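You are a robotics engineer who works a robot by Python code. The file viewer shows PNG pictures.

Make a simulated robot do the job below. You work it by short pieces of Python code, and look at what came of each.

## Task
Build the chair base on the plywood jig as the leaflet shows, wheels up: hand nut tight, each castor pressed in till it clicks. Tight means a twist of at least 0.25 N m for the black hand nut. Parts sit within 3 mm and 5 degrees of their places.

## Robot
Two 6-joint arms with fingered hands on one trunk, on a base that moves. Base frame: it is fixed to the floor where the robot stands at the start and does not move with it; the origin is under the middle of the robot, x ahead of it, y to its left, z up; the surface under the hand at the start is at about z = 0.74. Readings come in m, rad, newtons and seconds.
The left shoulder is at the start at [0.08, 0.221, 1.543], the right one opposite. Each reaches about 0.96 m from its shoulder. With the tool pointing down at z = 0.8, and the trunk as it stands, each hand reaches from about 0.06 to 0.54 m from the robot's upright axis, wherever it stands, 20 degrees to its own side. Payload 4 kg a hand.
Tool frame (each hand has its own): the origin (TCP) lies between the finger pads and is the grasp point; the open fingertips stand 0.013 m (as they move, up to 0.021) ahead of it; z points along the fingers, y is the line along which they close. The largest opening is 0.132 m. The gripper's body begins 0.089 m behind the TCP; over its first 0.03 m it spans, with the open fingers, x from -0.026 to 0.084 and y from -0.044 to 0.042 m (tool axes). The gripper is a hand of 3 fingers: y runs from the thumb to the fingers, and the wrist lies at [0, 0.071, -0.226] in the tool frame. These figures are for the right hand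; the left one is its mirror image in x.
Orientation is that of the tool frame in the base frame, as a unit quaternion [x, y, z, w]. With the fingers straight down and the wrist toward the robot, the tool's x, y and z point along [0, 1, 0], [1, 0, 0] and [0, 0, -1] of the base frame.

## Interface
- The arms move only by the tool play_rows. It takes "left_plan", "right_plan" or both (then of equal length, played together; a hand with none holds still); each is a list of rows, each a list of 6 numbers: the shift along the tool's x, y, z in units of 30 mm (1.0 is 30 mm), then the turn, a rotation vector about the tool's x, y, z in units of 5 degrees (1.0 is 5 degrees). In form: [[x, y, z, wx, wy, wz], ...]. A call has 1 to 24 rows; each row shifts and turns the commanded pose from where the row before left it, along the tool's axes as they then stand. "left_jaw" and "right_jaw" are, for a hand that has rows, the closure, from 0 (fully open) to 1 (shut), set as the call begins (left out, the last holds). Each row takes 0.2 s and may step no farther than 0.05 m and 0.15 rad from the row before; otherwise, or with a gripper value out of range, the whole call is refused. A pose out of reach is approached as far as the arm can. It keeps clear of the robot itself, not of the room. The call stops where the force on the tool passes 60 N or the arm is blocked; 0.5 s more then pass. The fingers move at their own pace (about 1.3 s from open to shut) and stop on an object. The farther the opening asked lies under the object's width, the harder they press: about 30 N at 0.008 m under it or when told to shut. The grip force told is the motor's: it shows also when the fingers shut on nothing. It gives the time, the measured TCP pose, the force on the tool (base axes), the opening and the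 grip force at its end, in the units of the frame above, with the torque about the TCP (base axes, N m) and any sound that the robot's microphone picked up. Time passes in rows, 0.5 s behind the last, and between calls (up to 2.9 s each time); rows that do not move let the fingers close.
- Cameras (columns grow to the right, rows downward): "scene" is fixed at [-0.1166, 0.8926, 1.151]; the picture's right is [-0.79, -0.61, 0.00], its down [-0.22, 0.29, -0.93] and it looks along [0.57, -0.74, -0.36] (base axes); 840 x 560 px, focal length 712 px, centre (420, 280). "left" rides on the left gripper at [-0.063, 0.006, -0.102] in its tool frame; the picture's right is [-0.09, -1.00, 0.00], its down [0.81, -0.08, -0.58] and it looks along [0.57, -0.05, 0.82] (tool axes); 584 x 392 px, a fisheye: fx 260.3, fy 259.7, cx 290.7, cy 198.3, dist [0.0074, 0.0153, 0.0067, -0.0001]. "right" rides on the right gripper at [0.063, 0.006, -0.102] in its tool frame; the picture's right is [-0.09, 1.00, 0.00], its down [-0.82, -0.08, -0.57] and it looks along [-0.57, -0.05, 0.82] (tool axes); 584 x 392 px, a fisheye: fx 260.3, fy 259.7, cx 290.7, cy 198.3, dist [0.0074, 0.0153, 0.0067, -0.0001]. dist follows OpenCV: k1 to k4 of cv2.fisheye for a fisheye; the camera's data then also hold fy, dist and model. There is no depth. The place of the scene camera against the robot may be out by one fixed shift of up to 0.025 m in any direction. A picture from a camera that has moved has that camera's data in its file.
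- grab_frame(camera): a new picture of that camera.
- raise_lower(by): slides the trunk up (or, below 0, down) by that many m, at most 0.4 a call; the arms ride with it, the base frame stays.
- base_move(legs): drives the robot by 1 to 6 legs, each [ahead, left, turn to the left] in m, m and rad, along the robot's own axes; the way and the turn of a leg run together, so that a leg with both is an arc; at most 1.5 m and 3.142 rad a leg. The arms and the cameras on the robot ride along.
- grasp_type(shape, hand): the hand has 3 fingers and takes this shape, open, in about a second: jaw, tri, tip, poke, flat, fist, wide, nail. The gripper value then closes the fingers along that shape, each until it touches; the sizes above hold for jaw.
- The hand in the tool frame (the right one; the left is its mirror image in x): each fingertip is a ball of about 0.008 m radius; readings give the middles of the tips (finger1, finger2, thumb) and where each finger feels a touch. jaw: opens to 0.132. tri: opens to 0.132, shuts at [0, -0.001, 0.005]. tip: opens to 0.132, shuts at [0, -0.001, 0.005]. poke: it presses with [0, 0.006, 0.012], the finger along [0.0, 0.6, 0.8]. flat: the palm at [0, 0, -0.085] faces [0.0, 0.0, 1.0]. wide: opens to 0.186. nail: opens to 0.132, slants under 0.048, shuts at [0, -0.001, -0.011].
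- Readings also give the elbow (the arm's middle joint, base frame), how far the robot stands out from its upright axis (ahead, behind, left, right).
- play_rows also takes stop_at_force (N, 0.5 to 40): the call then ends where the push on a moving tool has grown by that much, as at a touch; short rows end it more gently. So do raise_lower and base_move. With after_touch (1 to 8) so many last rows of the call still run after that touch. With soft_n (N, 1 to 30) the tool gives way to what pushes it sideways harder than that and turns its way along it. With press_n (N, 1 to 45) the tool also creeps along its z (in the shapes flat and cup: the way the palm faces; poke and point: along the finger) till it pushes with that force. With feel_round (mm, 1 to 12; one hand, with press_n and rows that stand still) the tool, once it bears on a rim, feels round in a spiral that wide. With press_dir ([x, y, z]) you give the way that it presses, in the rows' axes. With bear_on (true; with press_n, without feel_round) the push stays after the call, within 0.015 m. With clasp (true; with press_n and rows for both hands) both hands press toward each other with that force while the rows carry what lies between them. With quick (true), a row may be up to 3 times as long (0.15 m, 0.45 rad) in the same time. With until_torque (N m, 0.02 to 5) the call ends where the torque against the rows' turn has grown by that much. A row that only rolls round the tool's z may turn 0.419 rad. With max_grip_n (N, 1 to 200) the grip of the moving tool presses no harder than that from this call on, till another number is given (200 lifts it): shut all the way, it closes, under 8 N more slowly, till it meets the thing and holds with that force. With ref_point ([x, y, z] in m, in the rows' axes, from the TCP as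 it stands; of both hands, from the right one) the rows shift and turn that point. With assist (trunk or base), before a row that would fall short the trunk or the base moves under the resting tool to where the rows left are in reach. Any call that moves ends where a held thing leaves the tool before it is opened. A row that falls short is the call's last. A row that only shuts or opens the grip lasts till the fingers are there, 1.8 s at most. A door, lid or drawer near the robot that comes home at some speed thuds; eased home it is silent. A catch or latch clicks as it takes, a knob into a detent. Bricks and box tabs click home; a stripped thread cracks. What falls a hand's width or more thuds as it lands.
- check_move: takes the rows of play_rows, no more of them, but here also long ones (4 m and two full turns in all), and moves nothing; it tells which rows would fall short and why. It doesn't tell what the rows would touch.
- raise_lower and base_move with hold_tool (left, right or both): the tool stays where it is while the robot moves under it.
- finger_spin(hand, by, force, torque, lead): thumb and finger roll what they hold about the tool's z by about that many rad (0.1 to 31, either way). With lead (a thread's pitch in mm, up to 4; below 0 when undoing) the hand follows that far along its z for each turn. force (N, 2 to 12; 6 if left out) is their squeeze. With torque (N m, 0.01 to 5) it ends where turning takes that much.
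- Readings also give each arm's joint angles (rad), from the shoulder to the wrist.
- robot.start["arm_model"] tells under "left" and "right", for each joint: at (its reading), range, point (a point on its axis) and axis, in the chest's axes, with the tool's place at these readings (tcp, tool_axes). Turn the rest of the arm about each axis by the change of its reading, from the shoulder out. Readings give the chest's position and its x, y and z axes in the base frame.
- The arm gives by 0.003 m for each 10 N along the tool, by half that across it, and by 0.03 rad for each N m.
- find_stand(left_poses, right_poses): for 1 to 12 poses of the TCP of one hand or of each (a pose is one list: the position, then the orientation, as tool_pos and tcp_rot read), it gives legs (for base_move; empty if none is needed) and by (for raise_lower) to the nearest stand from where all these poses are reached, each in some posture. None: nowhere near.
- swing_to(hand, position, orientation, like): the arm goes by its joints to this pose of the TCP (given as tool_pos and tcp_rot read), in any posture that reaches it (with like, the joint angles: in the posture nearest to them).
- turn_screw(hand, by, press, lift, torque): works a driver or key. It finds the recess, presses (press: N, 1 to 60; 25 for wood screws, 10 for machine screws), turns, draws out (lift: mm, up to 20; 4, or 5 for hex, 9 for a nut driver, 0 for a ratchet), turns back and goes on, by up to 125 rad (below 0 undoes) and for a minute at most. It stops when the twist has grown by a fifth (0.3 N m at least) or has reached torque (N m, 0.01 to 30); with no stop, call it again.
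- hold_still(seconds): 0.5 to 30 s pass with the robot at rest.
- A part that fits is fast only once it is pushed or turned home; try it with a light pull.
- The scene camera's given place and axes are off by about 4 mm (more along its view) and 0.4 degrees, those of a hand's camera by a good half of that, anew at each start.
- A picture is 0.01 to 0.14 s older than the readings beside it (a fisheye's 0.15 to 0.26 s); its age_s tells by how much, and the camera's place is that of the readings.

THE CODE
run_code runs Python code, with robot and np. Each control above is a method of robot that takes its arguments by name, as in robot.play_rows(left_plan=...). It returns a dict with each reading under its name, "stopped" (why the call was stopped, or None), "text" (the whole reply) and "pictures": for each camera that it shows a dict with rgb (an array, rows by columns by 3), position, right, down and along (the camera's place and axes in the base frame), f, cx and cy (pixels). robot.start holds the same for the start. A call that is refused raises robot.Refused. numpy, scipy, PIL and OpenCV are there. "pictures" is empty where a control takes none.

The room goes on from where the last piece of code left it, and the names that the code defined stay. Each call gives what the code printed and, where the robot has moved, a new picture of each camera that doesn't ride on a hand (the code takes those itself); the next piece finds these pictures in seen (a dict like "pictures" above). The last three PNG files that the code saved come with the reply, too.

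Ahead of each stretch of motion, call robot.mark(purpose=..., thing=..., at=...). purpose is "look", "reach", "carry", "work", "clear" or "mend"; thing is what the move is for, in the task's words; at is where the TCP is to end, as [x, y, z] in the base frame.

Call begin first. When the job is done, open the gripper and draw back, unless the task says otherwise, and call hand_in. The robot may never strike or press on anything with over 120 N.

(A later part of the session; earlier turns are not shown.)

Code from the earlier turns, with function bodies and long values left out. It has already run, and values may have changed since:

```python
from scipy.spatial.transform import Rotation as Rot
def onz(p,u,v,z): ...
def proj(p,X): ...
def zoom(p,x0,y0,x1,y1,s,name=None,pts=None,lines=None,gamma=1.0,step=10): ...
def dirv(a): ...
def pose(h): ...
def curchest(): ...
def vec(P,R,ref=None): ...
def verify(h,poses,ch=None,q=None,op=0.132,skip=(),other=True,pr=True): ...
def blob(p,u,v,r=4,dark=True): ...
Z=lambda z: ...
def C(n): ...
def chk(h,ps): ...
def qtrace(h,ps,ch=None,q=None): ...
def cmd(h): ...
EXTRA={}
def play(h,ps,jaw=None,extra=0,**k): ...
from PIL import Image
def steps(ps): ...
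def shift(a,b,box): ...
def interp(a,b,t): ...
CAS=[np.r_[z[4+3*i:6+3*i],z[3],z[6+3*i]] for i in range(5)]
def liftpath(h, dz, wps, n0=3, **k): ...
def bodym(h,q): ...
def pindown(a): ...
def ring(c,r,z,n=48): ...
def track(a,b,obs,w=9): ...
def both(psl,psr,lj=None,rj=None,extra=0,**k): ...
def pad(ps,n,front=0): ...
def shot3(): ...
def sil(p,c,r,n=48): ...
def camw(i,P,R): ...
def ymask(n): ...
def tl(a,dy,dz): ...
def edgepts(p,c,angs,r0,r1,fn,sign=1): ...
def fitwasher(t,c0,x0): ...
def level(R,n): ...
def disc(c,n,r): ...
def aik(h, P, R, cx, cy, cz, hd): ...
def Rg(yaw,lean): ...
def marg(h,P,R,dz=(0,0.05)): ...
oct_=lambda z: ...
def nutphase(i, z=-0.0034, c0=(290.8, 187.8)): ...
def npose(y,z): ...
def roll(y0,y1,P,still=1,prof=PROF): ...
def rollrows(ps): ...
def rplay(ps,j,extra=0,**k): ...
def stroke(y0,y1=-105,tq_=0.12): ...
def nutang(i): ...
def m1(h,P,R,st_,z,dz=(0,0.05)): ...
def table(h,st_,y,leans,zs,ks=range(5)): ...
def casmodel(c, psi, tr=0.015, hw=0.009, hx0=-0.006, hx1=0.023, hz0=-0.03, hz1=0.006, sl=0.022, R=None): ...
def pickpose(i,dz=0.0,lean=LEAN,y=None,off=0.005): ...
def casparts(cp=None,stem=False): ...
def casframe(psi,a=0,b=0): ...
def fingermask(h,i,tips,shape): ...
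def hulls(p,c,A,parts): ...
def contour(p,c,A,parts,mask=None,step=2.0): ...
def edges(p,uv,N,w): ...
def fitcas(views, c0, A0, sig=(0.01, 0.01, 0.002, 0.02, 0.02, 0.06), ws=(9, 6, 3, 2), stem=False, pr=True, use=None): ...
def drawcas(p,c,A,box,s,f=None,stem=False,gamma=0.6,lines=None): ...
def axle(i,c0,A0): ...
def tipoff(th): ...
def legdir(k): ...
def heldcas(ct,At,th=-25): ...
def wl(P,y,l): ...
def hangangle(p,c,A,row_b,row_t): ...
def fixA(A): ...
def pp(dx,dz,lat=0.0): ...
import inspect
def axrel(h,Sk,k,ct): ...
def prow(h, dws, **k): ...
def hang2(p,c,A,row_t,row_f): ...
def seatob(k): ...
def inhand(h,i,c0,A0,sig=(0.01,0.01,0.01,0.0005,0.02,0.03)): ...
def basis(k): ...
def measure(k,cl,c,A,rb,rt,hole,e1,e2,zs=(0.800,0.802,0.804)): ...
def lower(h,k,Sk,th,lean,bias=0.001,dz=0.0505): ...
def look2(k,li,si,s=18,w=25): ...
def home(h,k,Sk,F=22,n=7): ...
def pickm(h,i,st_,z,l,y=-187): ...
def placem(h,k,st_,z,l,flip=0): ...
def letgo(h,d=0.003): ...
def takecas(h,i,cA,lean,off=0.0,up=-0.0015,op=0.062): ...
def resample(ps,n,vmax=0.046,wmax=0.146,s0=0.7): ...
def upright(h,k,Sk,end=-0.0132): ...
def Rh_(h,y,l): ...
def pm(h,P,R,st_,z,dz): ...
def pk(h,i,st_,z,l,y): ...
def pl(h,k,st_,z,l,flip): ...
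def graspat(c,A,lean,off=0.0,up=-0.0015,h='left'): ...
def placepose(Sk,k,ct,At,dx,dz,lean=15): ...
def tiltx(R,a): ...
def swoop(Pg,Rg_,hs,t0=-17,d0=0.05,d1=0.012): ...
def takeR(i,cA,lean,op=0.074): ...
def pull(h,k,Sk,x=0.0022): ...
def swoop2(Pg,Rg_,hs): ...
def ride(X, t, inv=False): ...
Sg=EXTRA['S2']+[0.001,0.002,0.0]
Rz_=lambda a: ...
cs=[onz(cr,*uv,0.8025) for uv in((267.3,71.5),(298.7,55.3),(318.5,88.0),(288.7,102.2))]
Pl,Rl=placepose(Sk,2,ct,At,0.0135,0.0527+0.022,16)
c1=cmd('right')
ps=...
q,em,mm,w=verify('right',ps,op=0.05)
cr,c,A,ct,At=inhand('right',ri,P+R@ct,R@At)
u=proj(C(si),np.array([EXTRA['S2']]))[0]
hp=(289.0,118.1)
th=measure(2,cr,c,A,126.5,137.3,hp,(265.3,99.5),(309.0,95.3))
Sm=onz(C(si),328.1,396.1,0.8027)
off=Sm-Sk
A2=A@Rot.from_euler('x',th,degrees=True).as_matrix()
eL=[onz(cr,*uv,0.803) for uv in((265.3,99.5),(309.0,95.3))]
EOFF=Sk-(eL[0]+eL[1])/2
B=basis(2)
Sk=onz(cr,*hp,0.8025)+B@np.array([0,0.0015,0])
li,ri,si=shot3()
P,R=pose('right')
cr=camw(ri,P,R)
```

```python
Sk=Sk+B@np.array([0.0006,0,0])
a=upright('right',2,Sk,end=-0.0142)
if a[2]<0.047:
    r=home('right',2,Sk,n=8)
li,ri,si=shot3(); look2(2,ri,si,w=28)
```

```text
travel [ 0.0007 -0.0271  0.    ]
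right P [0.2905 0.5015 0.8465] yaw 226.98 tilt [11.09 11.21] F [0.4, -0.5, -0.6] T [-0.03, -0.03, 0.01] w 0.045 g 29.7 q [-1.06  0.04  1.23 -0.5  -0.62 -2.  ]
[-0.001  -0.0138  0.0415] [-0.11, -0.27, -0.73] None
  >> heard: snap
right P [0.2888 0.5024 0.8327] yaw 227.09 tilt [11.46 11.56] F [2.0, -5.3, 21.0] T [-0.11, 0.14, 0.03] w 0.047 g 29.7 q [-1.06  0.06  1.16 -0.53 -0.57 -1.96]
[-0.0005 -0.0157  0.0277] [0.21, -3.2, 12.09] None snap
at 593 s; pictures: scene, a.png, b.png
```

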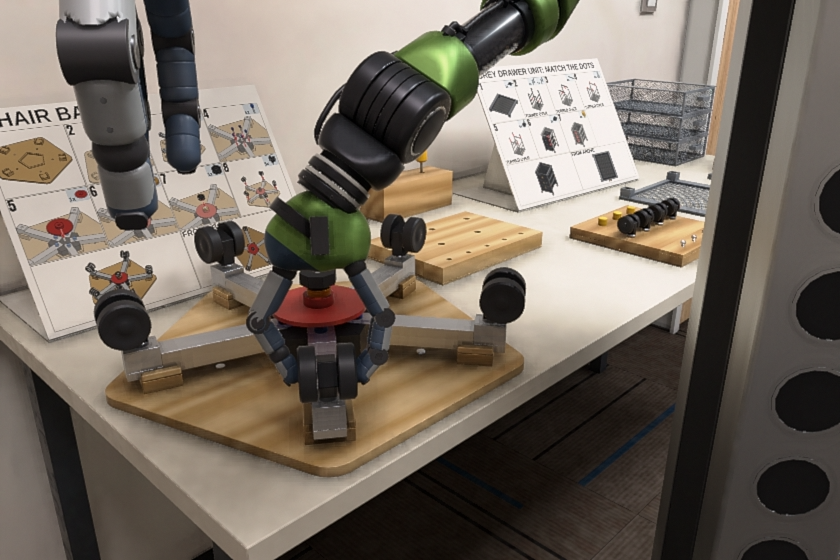

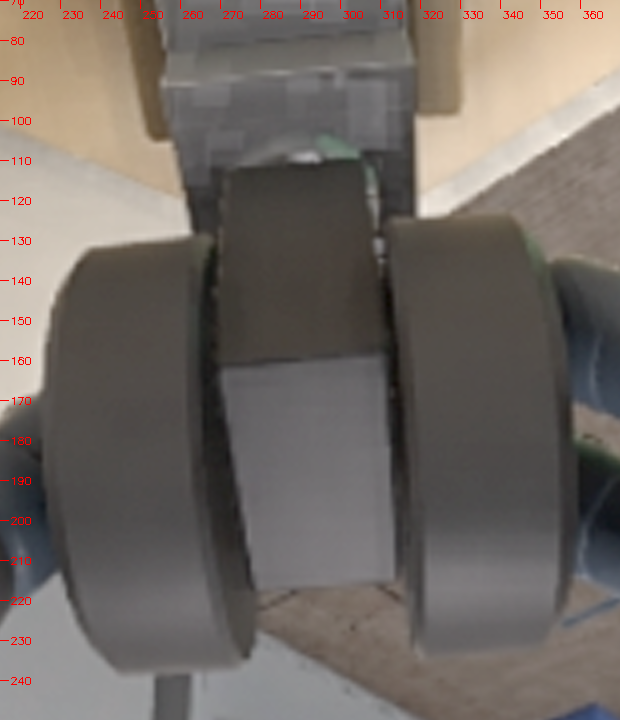

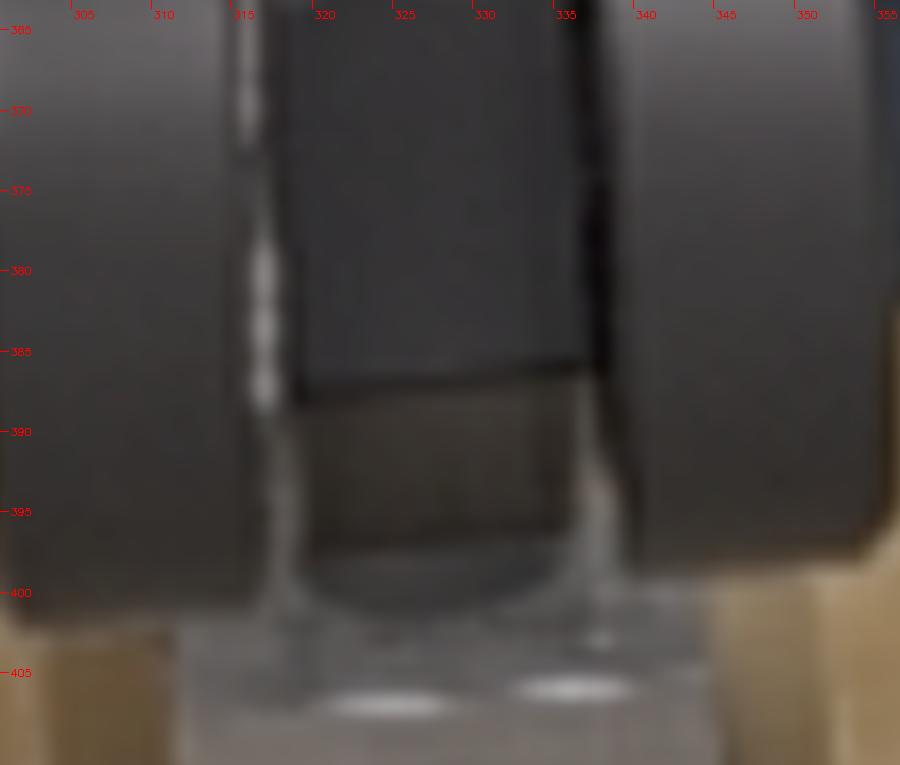

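```python
r=pull('right',2,Sk); seatob(2)
li,ri,si=shot3(); look2(2,ri,si,w=28)
```

```text
cmd-meas [ 0.0004 -0.0018 -0.0072] F 21.0
right P [0.2891 0.5033 0.836 ] yaw 227.13 tilt [11.01 11.36] F [3.1, -0.2, -0.9] T [-0.08, 0.06, 0.03] w 0.047 g 30.3 q [-1.06  0.06  1.17 -0.52 -0.59 -1.96]
rise 0.0094 [-0.0013 -0.0161  0.031 ] [2.63, -0.91, -0.26] None None
at 595 s; pictures: scene, a.png, b.png
```

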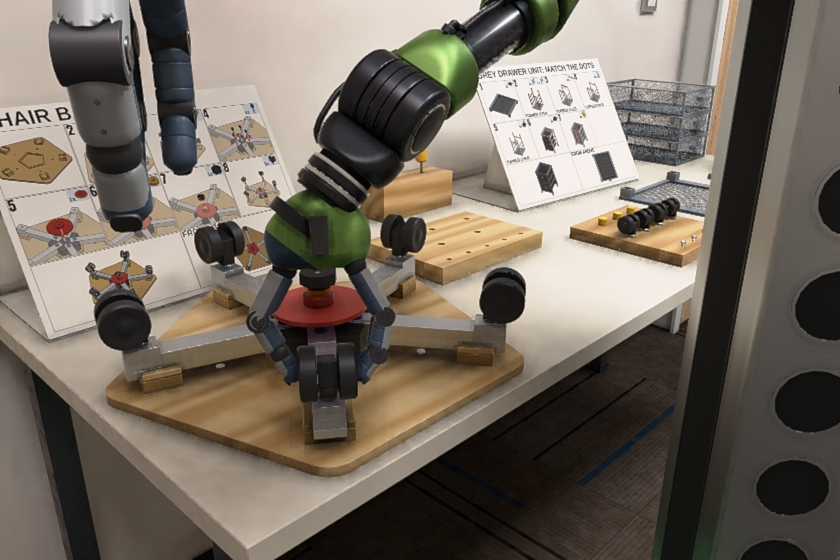

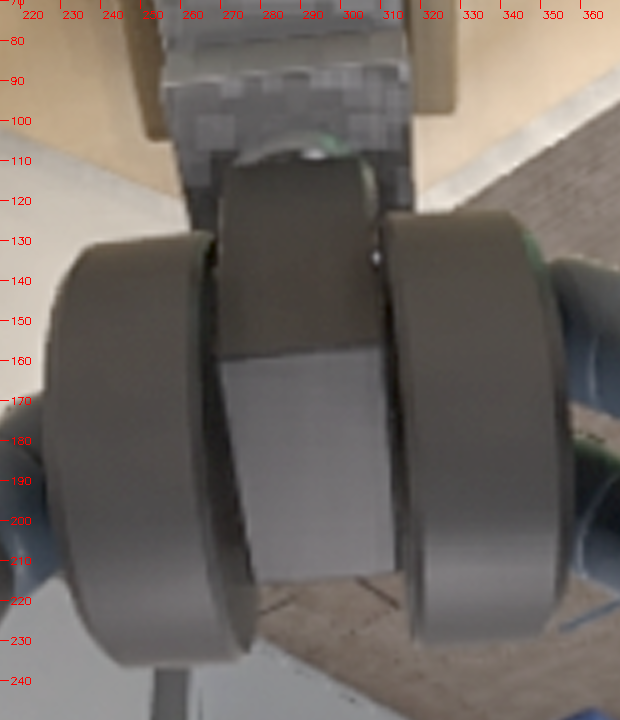

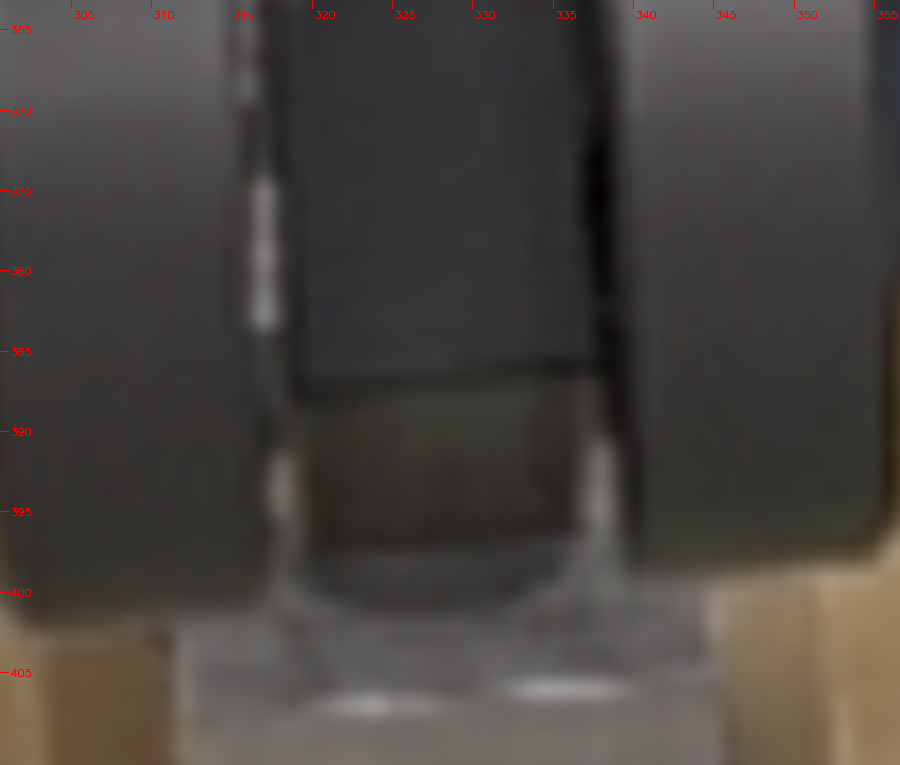

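```python
r=prow('right',[np.array([0.0005,0,0.0022])]+[np.zeros(3)]*3); print(axrel('right',Sk,2,ct),r['right_mean force'],r.get('heard'))
li,ri,si=shot3(); look2(2,ri,si,w=28)
```

```text
right P [0.2897 0.5017 0.836 ] yaw 227.02 tilt [11.01 11.35] F [1.7, -0.4, -4.7] T [-0.09, 0.07, 0.09] w 0.0469 g 29.7 q [-1.06  0.05  1.18 -0.52 -0.59 -1.97]
[-0.0006 -0.0145  0.031 ] [0.93, -0.13, -4.34] None
at 595 s; pictures: scene, a.png, b.png
```

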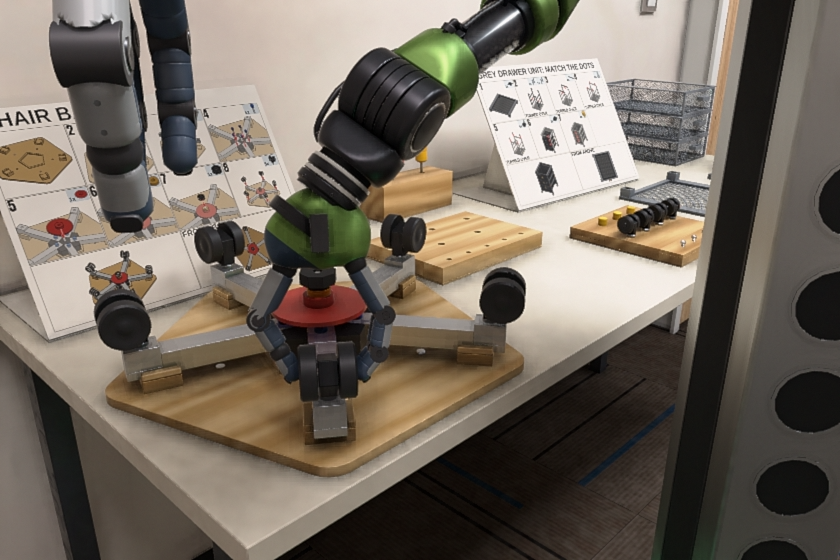

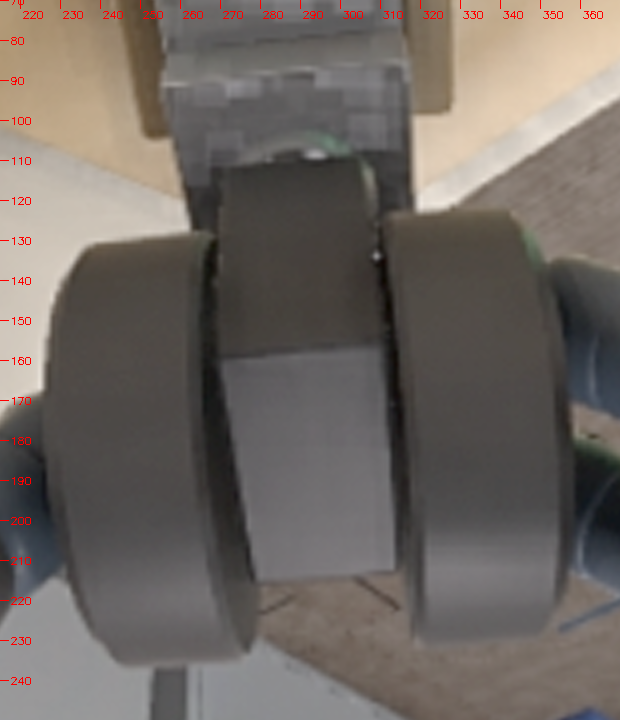

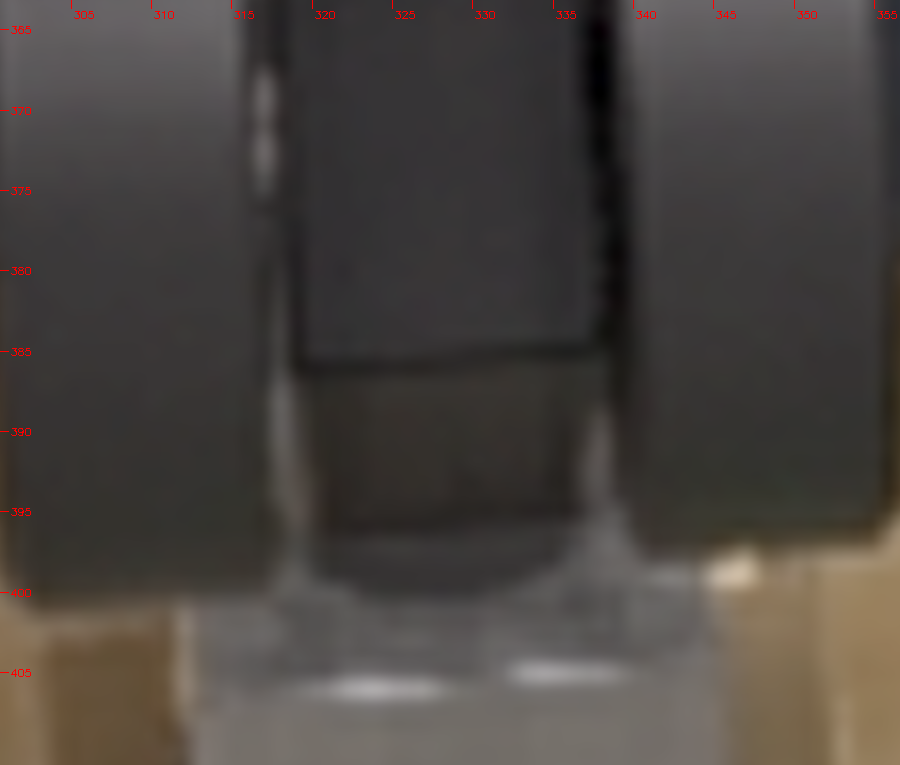

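```python
r=letgo('right',d=0.0025); ch=curchest()
PE=np.array([0.37,0.14,1.04])
ps=liftpath('right',0.05,[vec(np.array([0.32,0.40,0.96]),Rg(205,-12),205),vec(PE,Rg(170,0),170)],v=0.04,blend=0.06)
steps(ps); q,em,mm,w=verify('right',ps[3:],op=0.066); ok=chk('right',ps); print([round(bodym('right',q),3) for q in qtrace('right',ps)[::2]])
assert ok and w[0]>0.008
robot.mark(purpose='clear',thing='finished chair base',at=PE.tolist())
r=play('right',ps,jaw=0.25,extra=2)
li,ri,si=shot3()
zoom(C(si),80,200,560,490,2.6,'a.png',gamma=0.8,step=40); zoom(C(ri),0,0,584,392,2,'b.png',gamma=0.8,step=40); zoom(C(li),0,0,584,392,2,'c.png',gamma=0.8,step=40)
```

```text
right P [0.2893 0.5037 0.8357] yaw 227.02 tilt [11.01 11.35] F [-0.2, 0.4, 0.6] T [-0.05, 0.07, 0.07] w 0.0469 g 29.8 q [-1.06  0.06  1.17 -0.52 -0.58 -1.97]
[-0.2, 0.4, 0.6]
right P [0.29   0.5011 0.8337] yaw 226.98 tilt [11.24 11.27] F [0.7, 0.6, -0.1] T [0.0, 0.0, -0.04] w 0.0654 g 0.0 q [-1.06  0.05  1.17 -0.53 -0.58 -1.96]
  tips [[0.012, 0.0416, 0.005], [-0.0124, 0.0411, 0.0049], [0.0005, -0.0421, 0.0038]] touch None
max step 0.038 m 0.114 rad
right 12 rows; ikerr 0.0000 margin (0.17, 2, 12) dq 0.15 clear (0.016, 'seat2', 'ftip', 0) other arm 0.123 qend [-0.87 -0.74  2.4  -0.7  -1.61 -1.66]
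every row is in reach
[np.float64(0.019), np.float64(0.03), np.float64(0.056), np.float64(0.104), np.float64(0.132), np.float64(0.159), np.float64(0.187), np.float64(0.204)]
right P [0.3697 0.1384 1.0394] yaw 170.18 tilt [-0.13  0.34] F [-0.4, 0.5, -0.5] T [0.02, 0.01, 0.02] w 0.0972 g 0.1 q [-0.88 -0.75  2.4  -0.7  -1.62 -1.65]
  meas-cmd mm [-0.3 -1.6 -0.6] deg [ 0.18 -0.13  0.34]
  joint err mrad [ 10.4  -3.4   0.6   6.    7.9 -10.4] last moves [ 117. -144.  120.  -33.  -50.   20.]
at 602 s; pictures: scene, a.png, b.png, c.png
```

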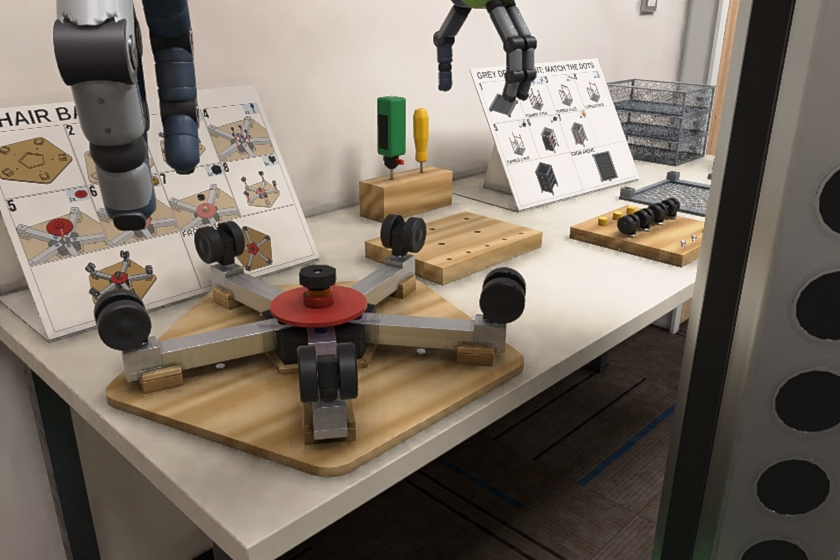

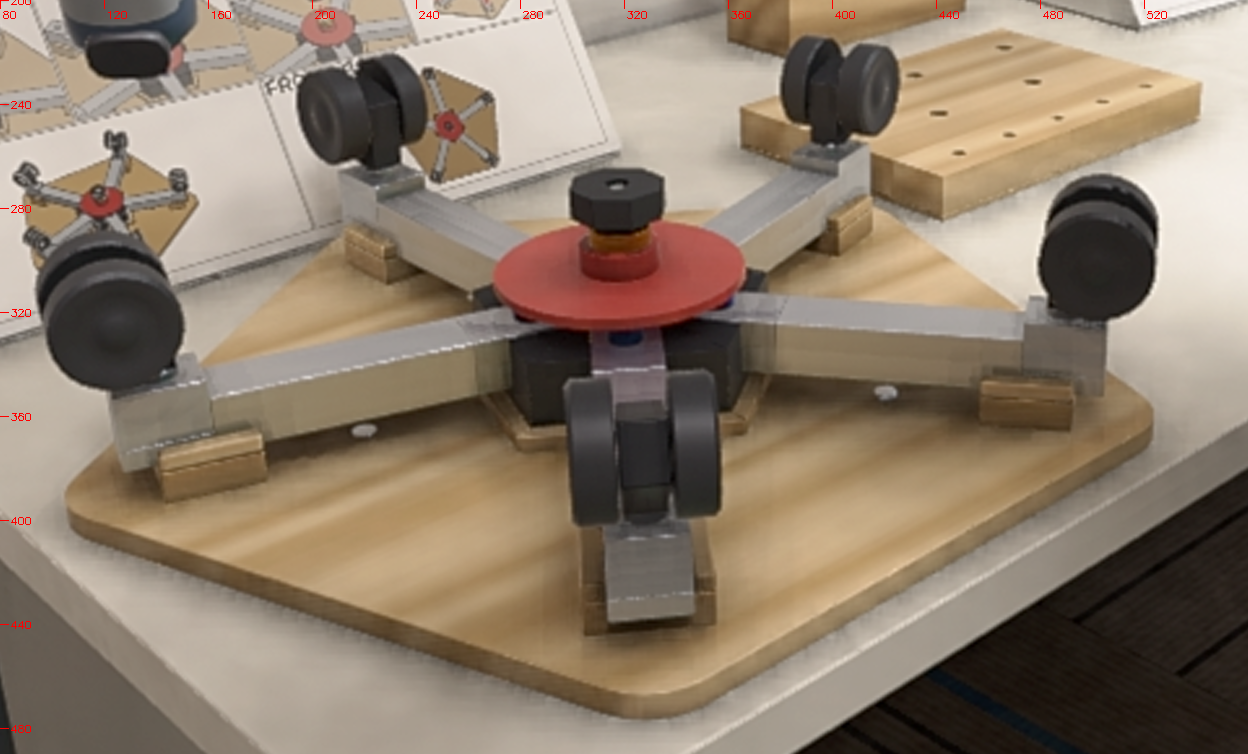

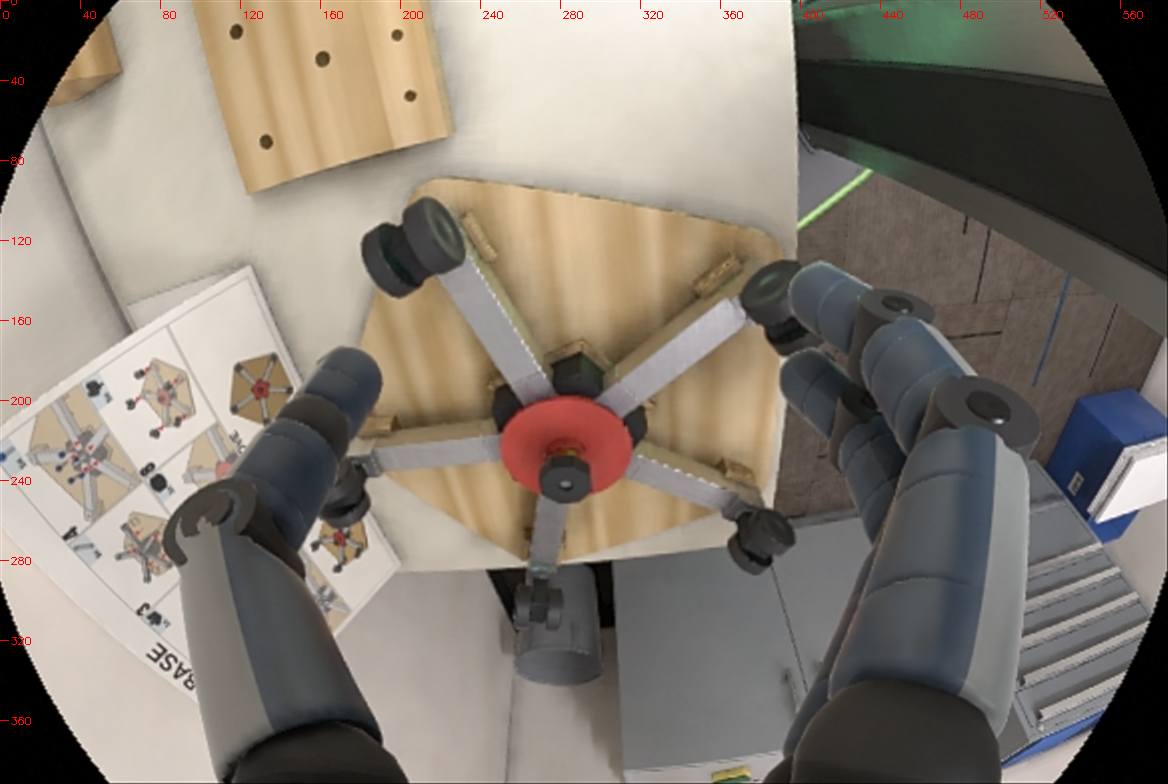

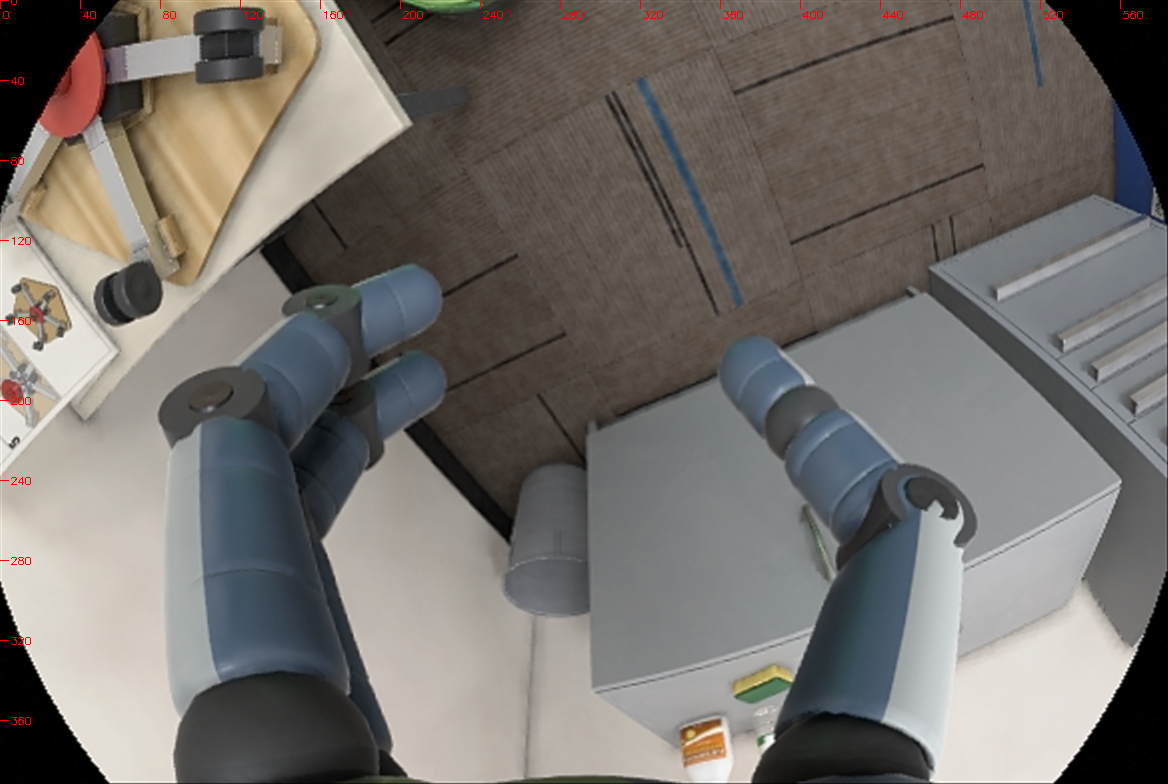

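```python
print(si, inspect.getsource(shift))
ref='S91'
for nm,bx_ in dict(nut=(298,262,338,300),plate_left=(268,288,300,322),plate_right=(340,288,372,322),hub_left=(272,328,298,368),hub_right=(358,322,380,362),leg1=(165,325,265,365),leg3=(380,315,470,345),foot2=(308,412,352,442)).items():
    print(nm,np.round(shift(ref,si,bx_),2))
for nm,bx_ in dict(jig_front=(280,450,380,478),jig_left=(100,385,140,420),jig_right=(495,345,530,385),block=(435,255,545,285),drivers=(358,92,440,195),leaflet=(0,240,55,338),leaflet2=(540,110,640,205),kit=(568,195,690,268),basket=(620,78,715,165)).items():
    print(nm,np.round(shift('S0',si,bx_),2))
ps_=C(si); cr=C(ri); cl=C(li); ims=[]
for k in range(5):
    a=legdir(k); c0=np.array(EXTRA['S%d'%k])+0.012*dirv(a)+Z(0.030)
    c_,A_=fitcas([(ps_,np.zeros(ps_['rgb'].shape[:2],np.uint8))],c0,casframe(a+90),sig=(0.002,0.002,0.01,0.001,0.02,0.1),use=(0,1),pr=False)
    print('castor',k,'axle - nominal mm',(basis(k).T@(c_-c0)*1000).round(1),'yaw off deg',round((np.degrees(np.arctan2(A_[1,0],A_[0,0]))-a-90+180)%360-180,1),'axle tilt',round(np.degrees(np.arcsin(A_[2,0])),1))
    u=proj(ps_,c0)[0]; ims.append(drawcas(ps_,c0,casframe(a+90),np.round([u[0]-40,u[1]-40,u[0]+40,u[1]+50]),4,gamma=0.7))
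Image.fromarray(np.concatenate(ims,1)).save('a.png')
Image.fromarray(np.concatenate([zoom(C(x),262,255,378,372,5,gamma=0.7) for x in(ref,si)],1)).save('b.png')
Image.fromarray(np.concatenate([C('S0')['rgb'],ps_['rgb']],0)).save('c.png')
```

```text
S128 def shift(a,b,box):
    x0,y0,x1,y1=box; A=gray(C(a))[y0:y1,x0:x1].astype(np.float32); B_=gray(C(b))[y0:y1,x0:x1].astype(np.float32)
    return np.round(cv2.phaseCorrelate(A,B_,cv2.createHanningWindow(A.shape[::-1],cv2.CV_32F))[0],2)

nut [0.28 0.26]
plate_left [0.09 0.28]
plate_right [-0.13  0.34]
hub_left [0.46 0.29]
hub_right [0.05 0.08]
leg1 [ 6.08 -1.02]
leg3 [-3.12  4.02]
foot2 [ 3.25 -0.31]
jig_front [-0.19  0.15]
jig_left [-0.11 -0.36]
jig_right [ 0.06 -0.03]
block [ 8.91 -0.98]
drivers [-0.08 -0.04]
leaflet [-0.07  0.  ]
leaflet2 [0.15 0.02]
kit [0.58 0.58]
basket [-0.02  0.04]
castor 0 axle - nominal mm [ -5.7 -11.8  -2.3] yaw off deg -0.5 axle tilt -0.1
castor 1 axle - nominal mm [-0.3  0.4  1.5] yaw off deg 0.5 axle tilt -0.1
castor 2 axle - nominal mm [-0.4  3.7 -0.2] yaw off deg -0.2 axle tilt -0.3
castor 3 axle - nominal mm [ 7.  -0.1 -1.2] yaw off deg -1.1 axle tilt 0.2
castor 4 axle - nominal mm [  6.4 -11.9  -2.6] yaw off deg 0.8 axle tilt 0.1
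at 602 s; pictures: a.png, b.png, c.png
```

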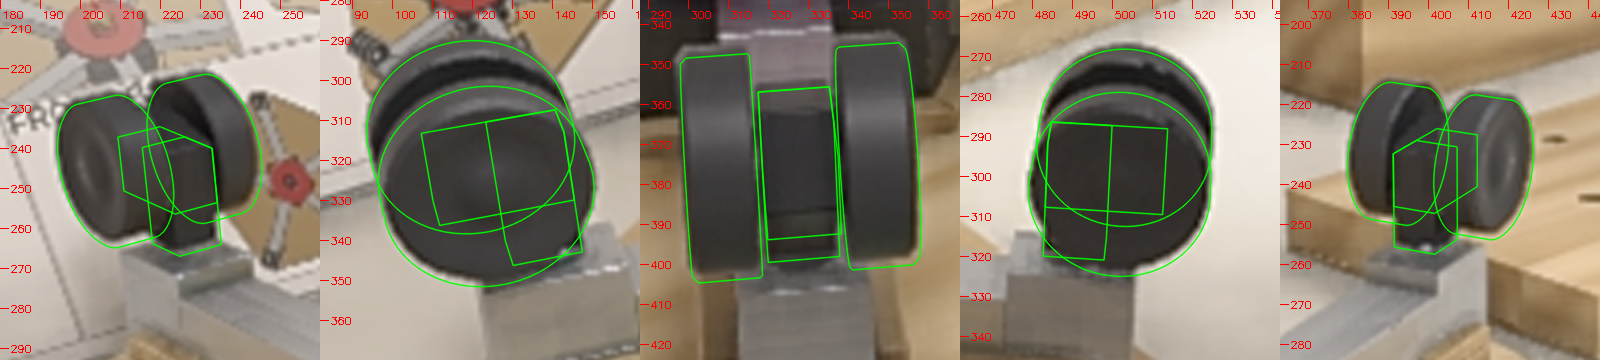

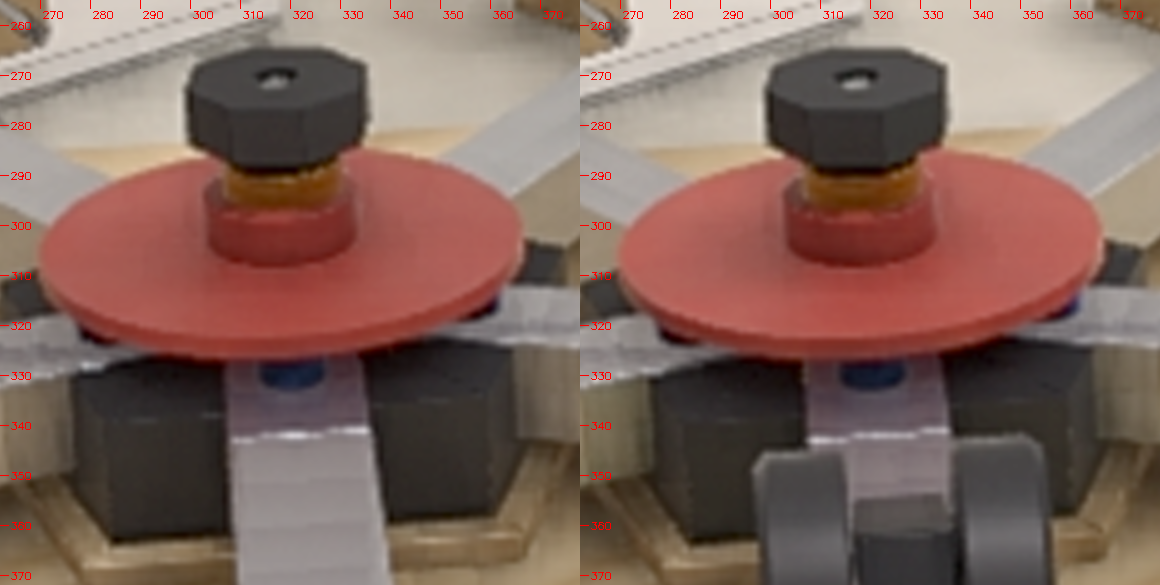

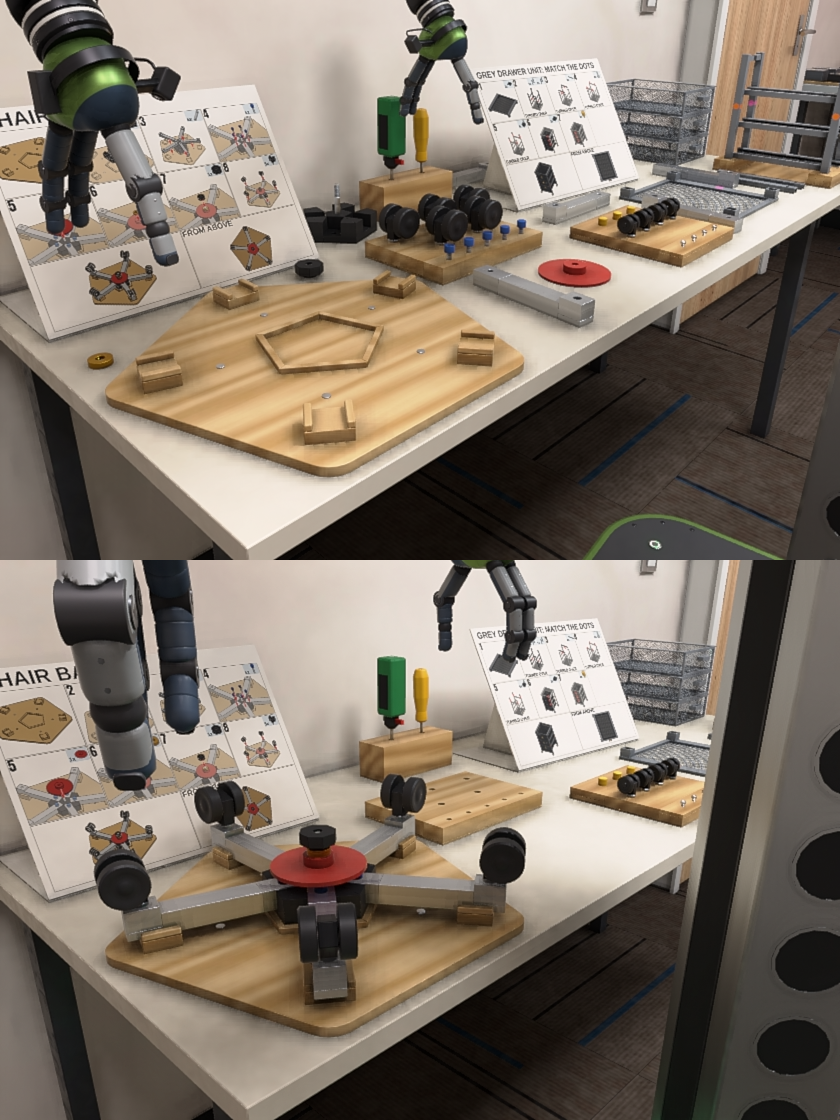

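```python
boxes=[(200,262,250,312),(115,345,165,395),(302,398,352,448),(462,320,512,370),(378,256,428,306)]
rows=[np.concatenate([zoom(C(x),*b,5,gamma=0.8) for b in boxes],1) for x in('S91',si)]
Image.fromarray(np.concatenate(rows,0)).save('a.png')
Image.fromarray(np.concatenate([zoom(C(x),355,200,555,290,5,gamma=0.8,step=20) for x in('S0',si)],0)).save('b.png')
print('axle above the block top when stored: %.4f'%(CAS[0][2]-0.771))
```

```text
axle above the block top when stored: 0.0322
at 602 s; pictures: a.png, b.png
```

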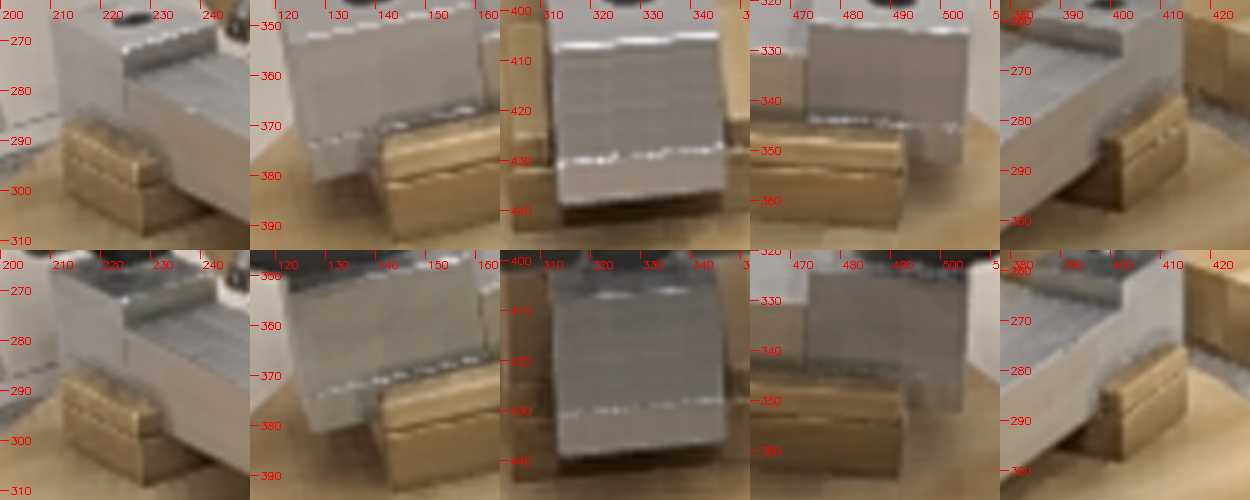

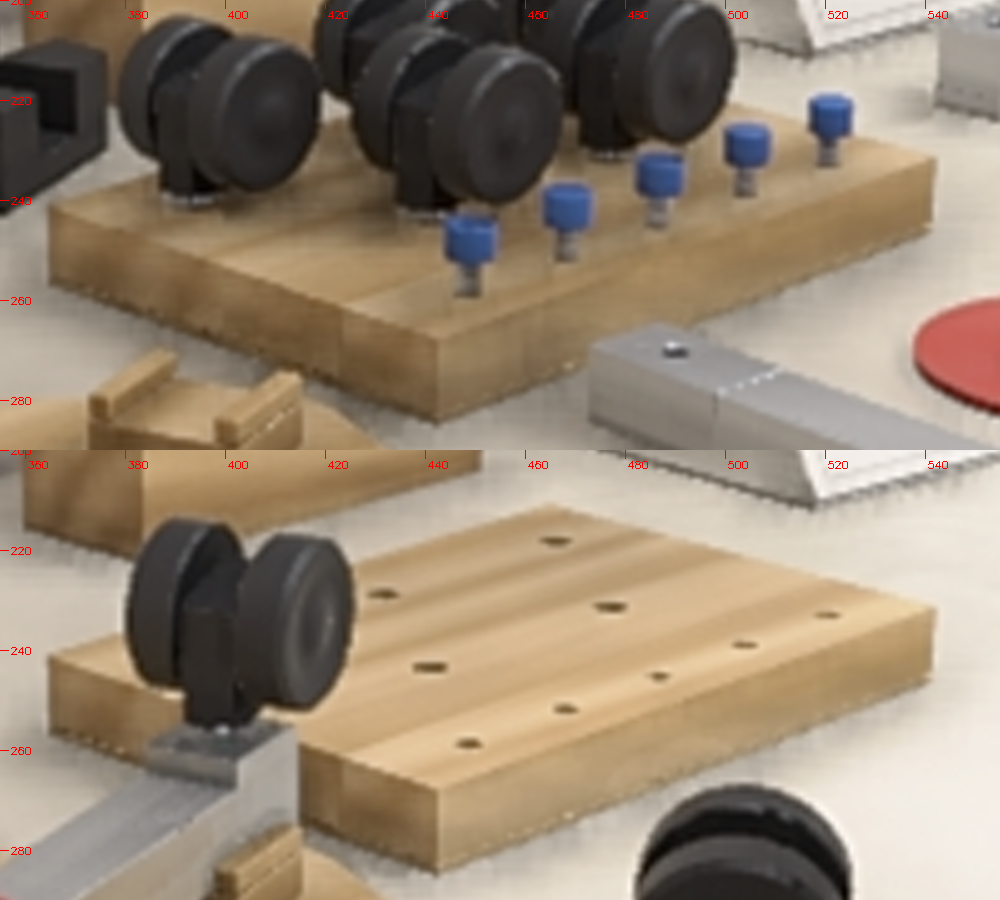

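Request:
hand_in()

```text
Handed in.
```

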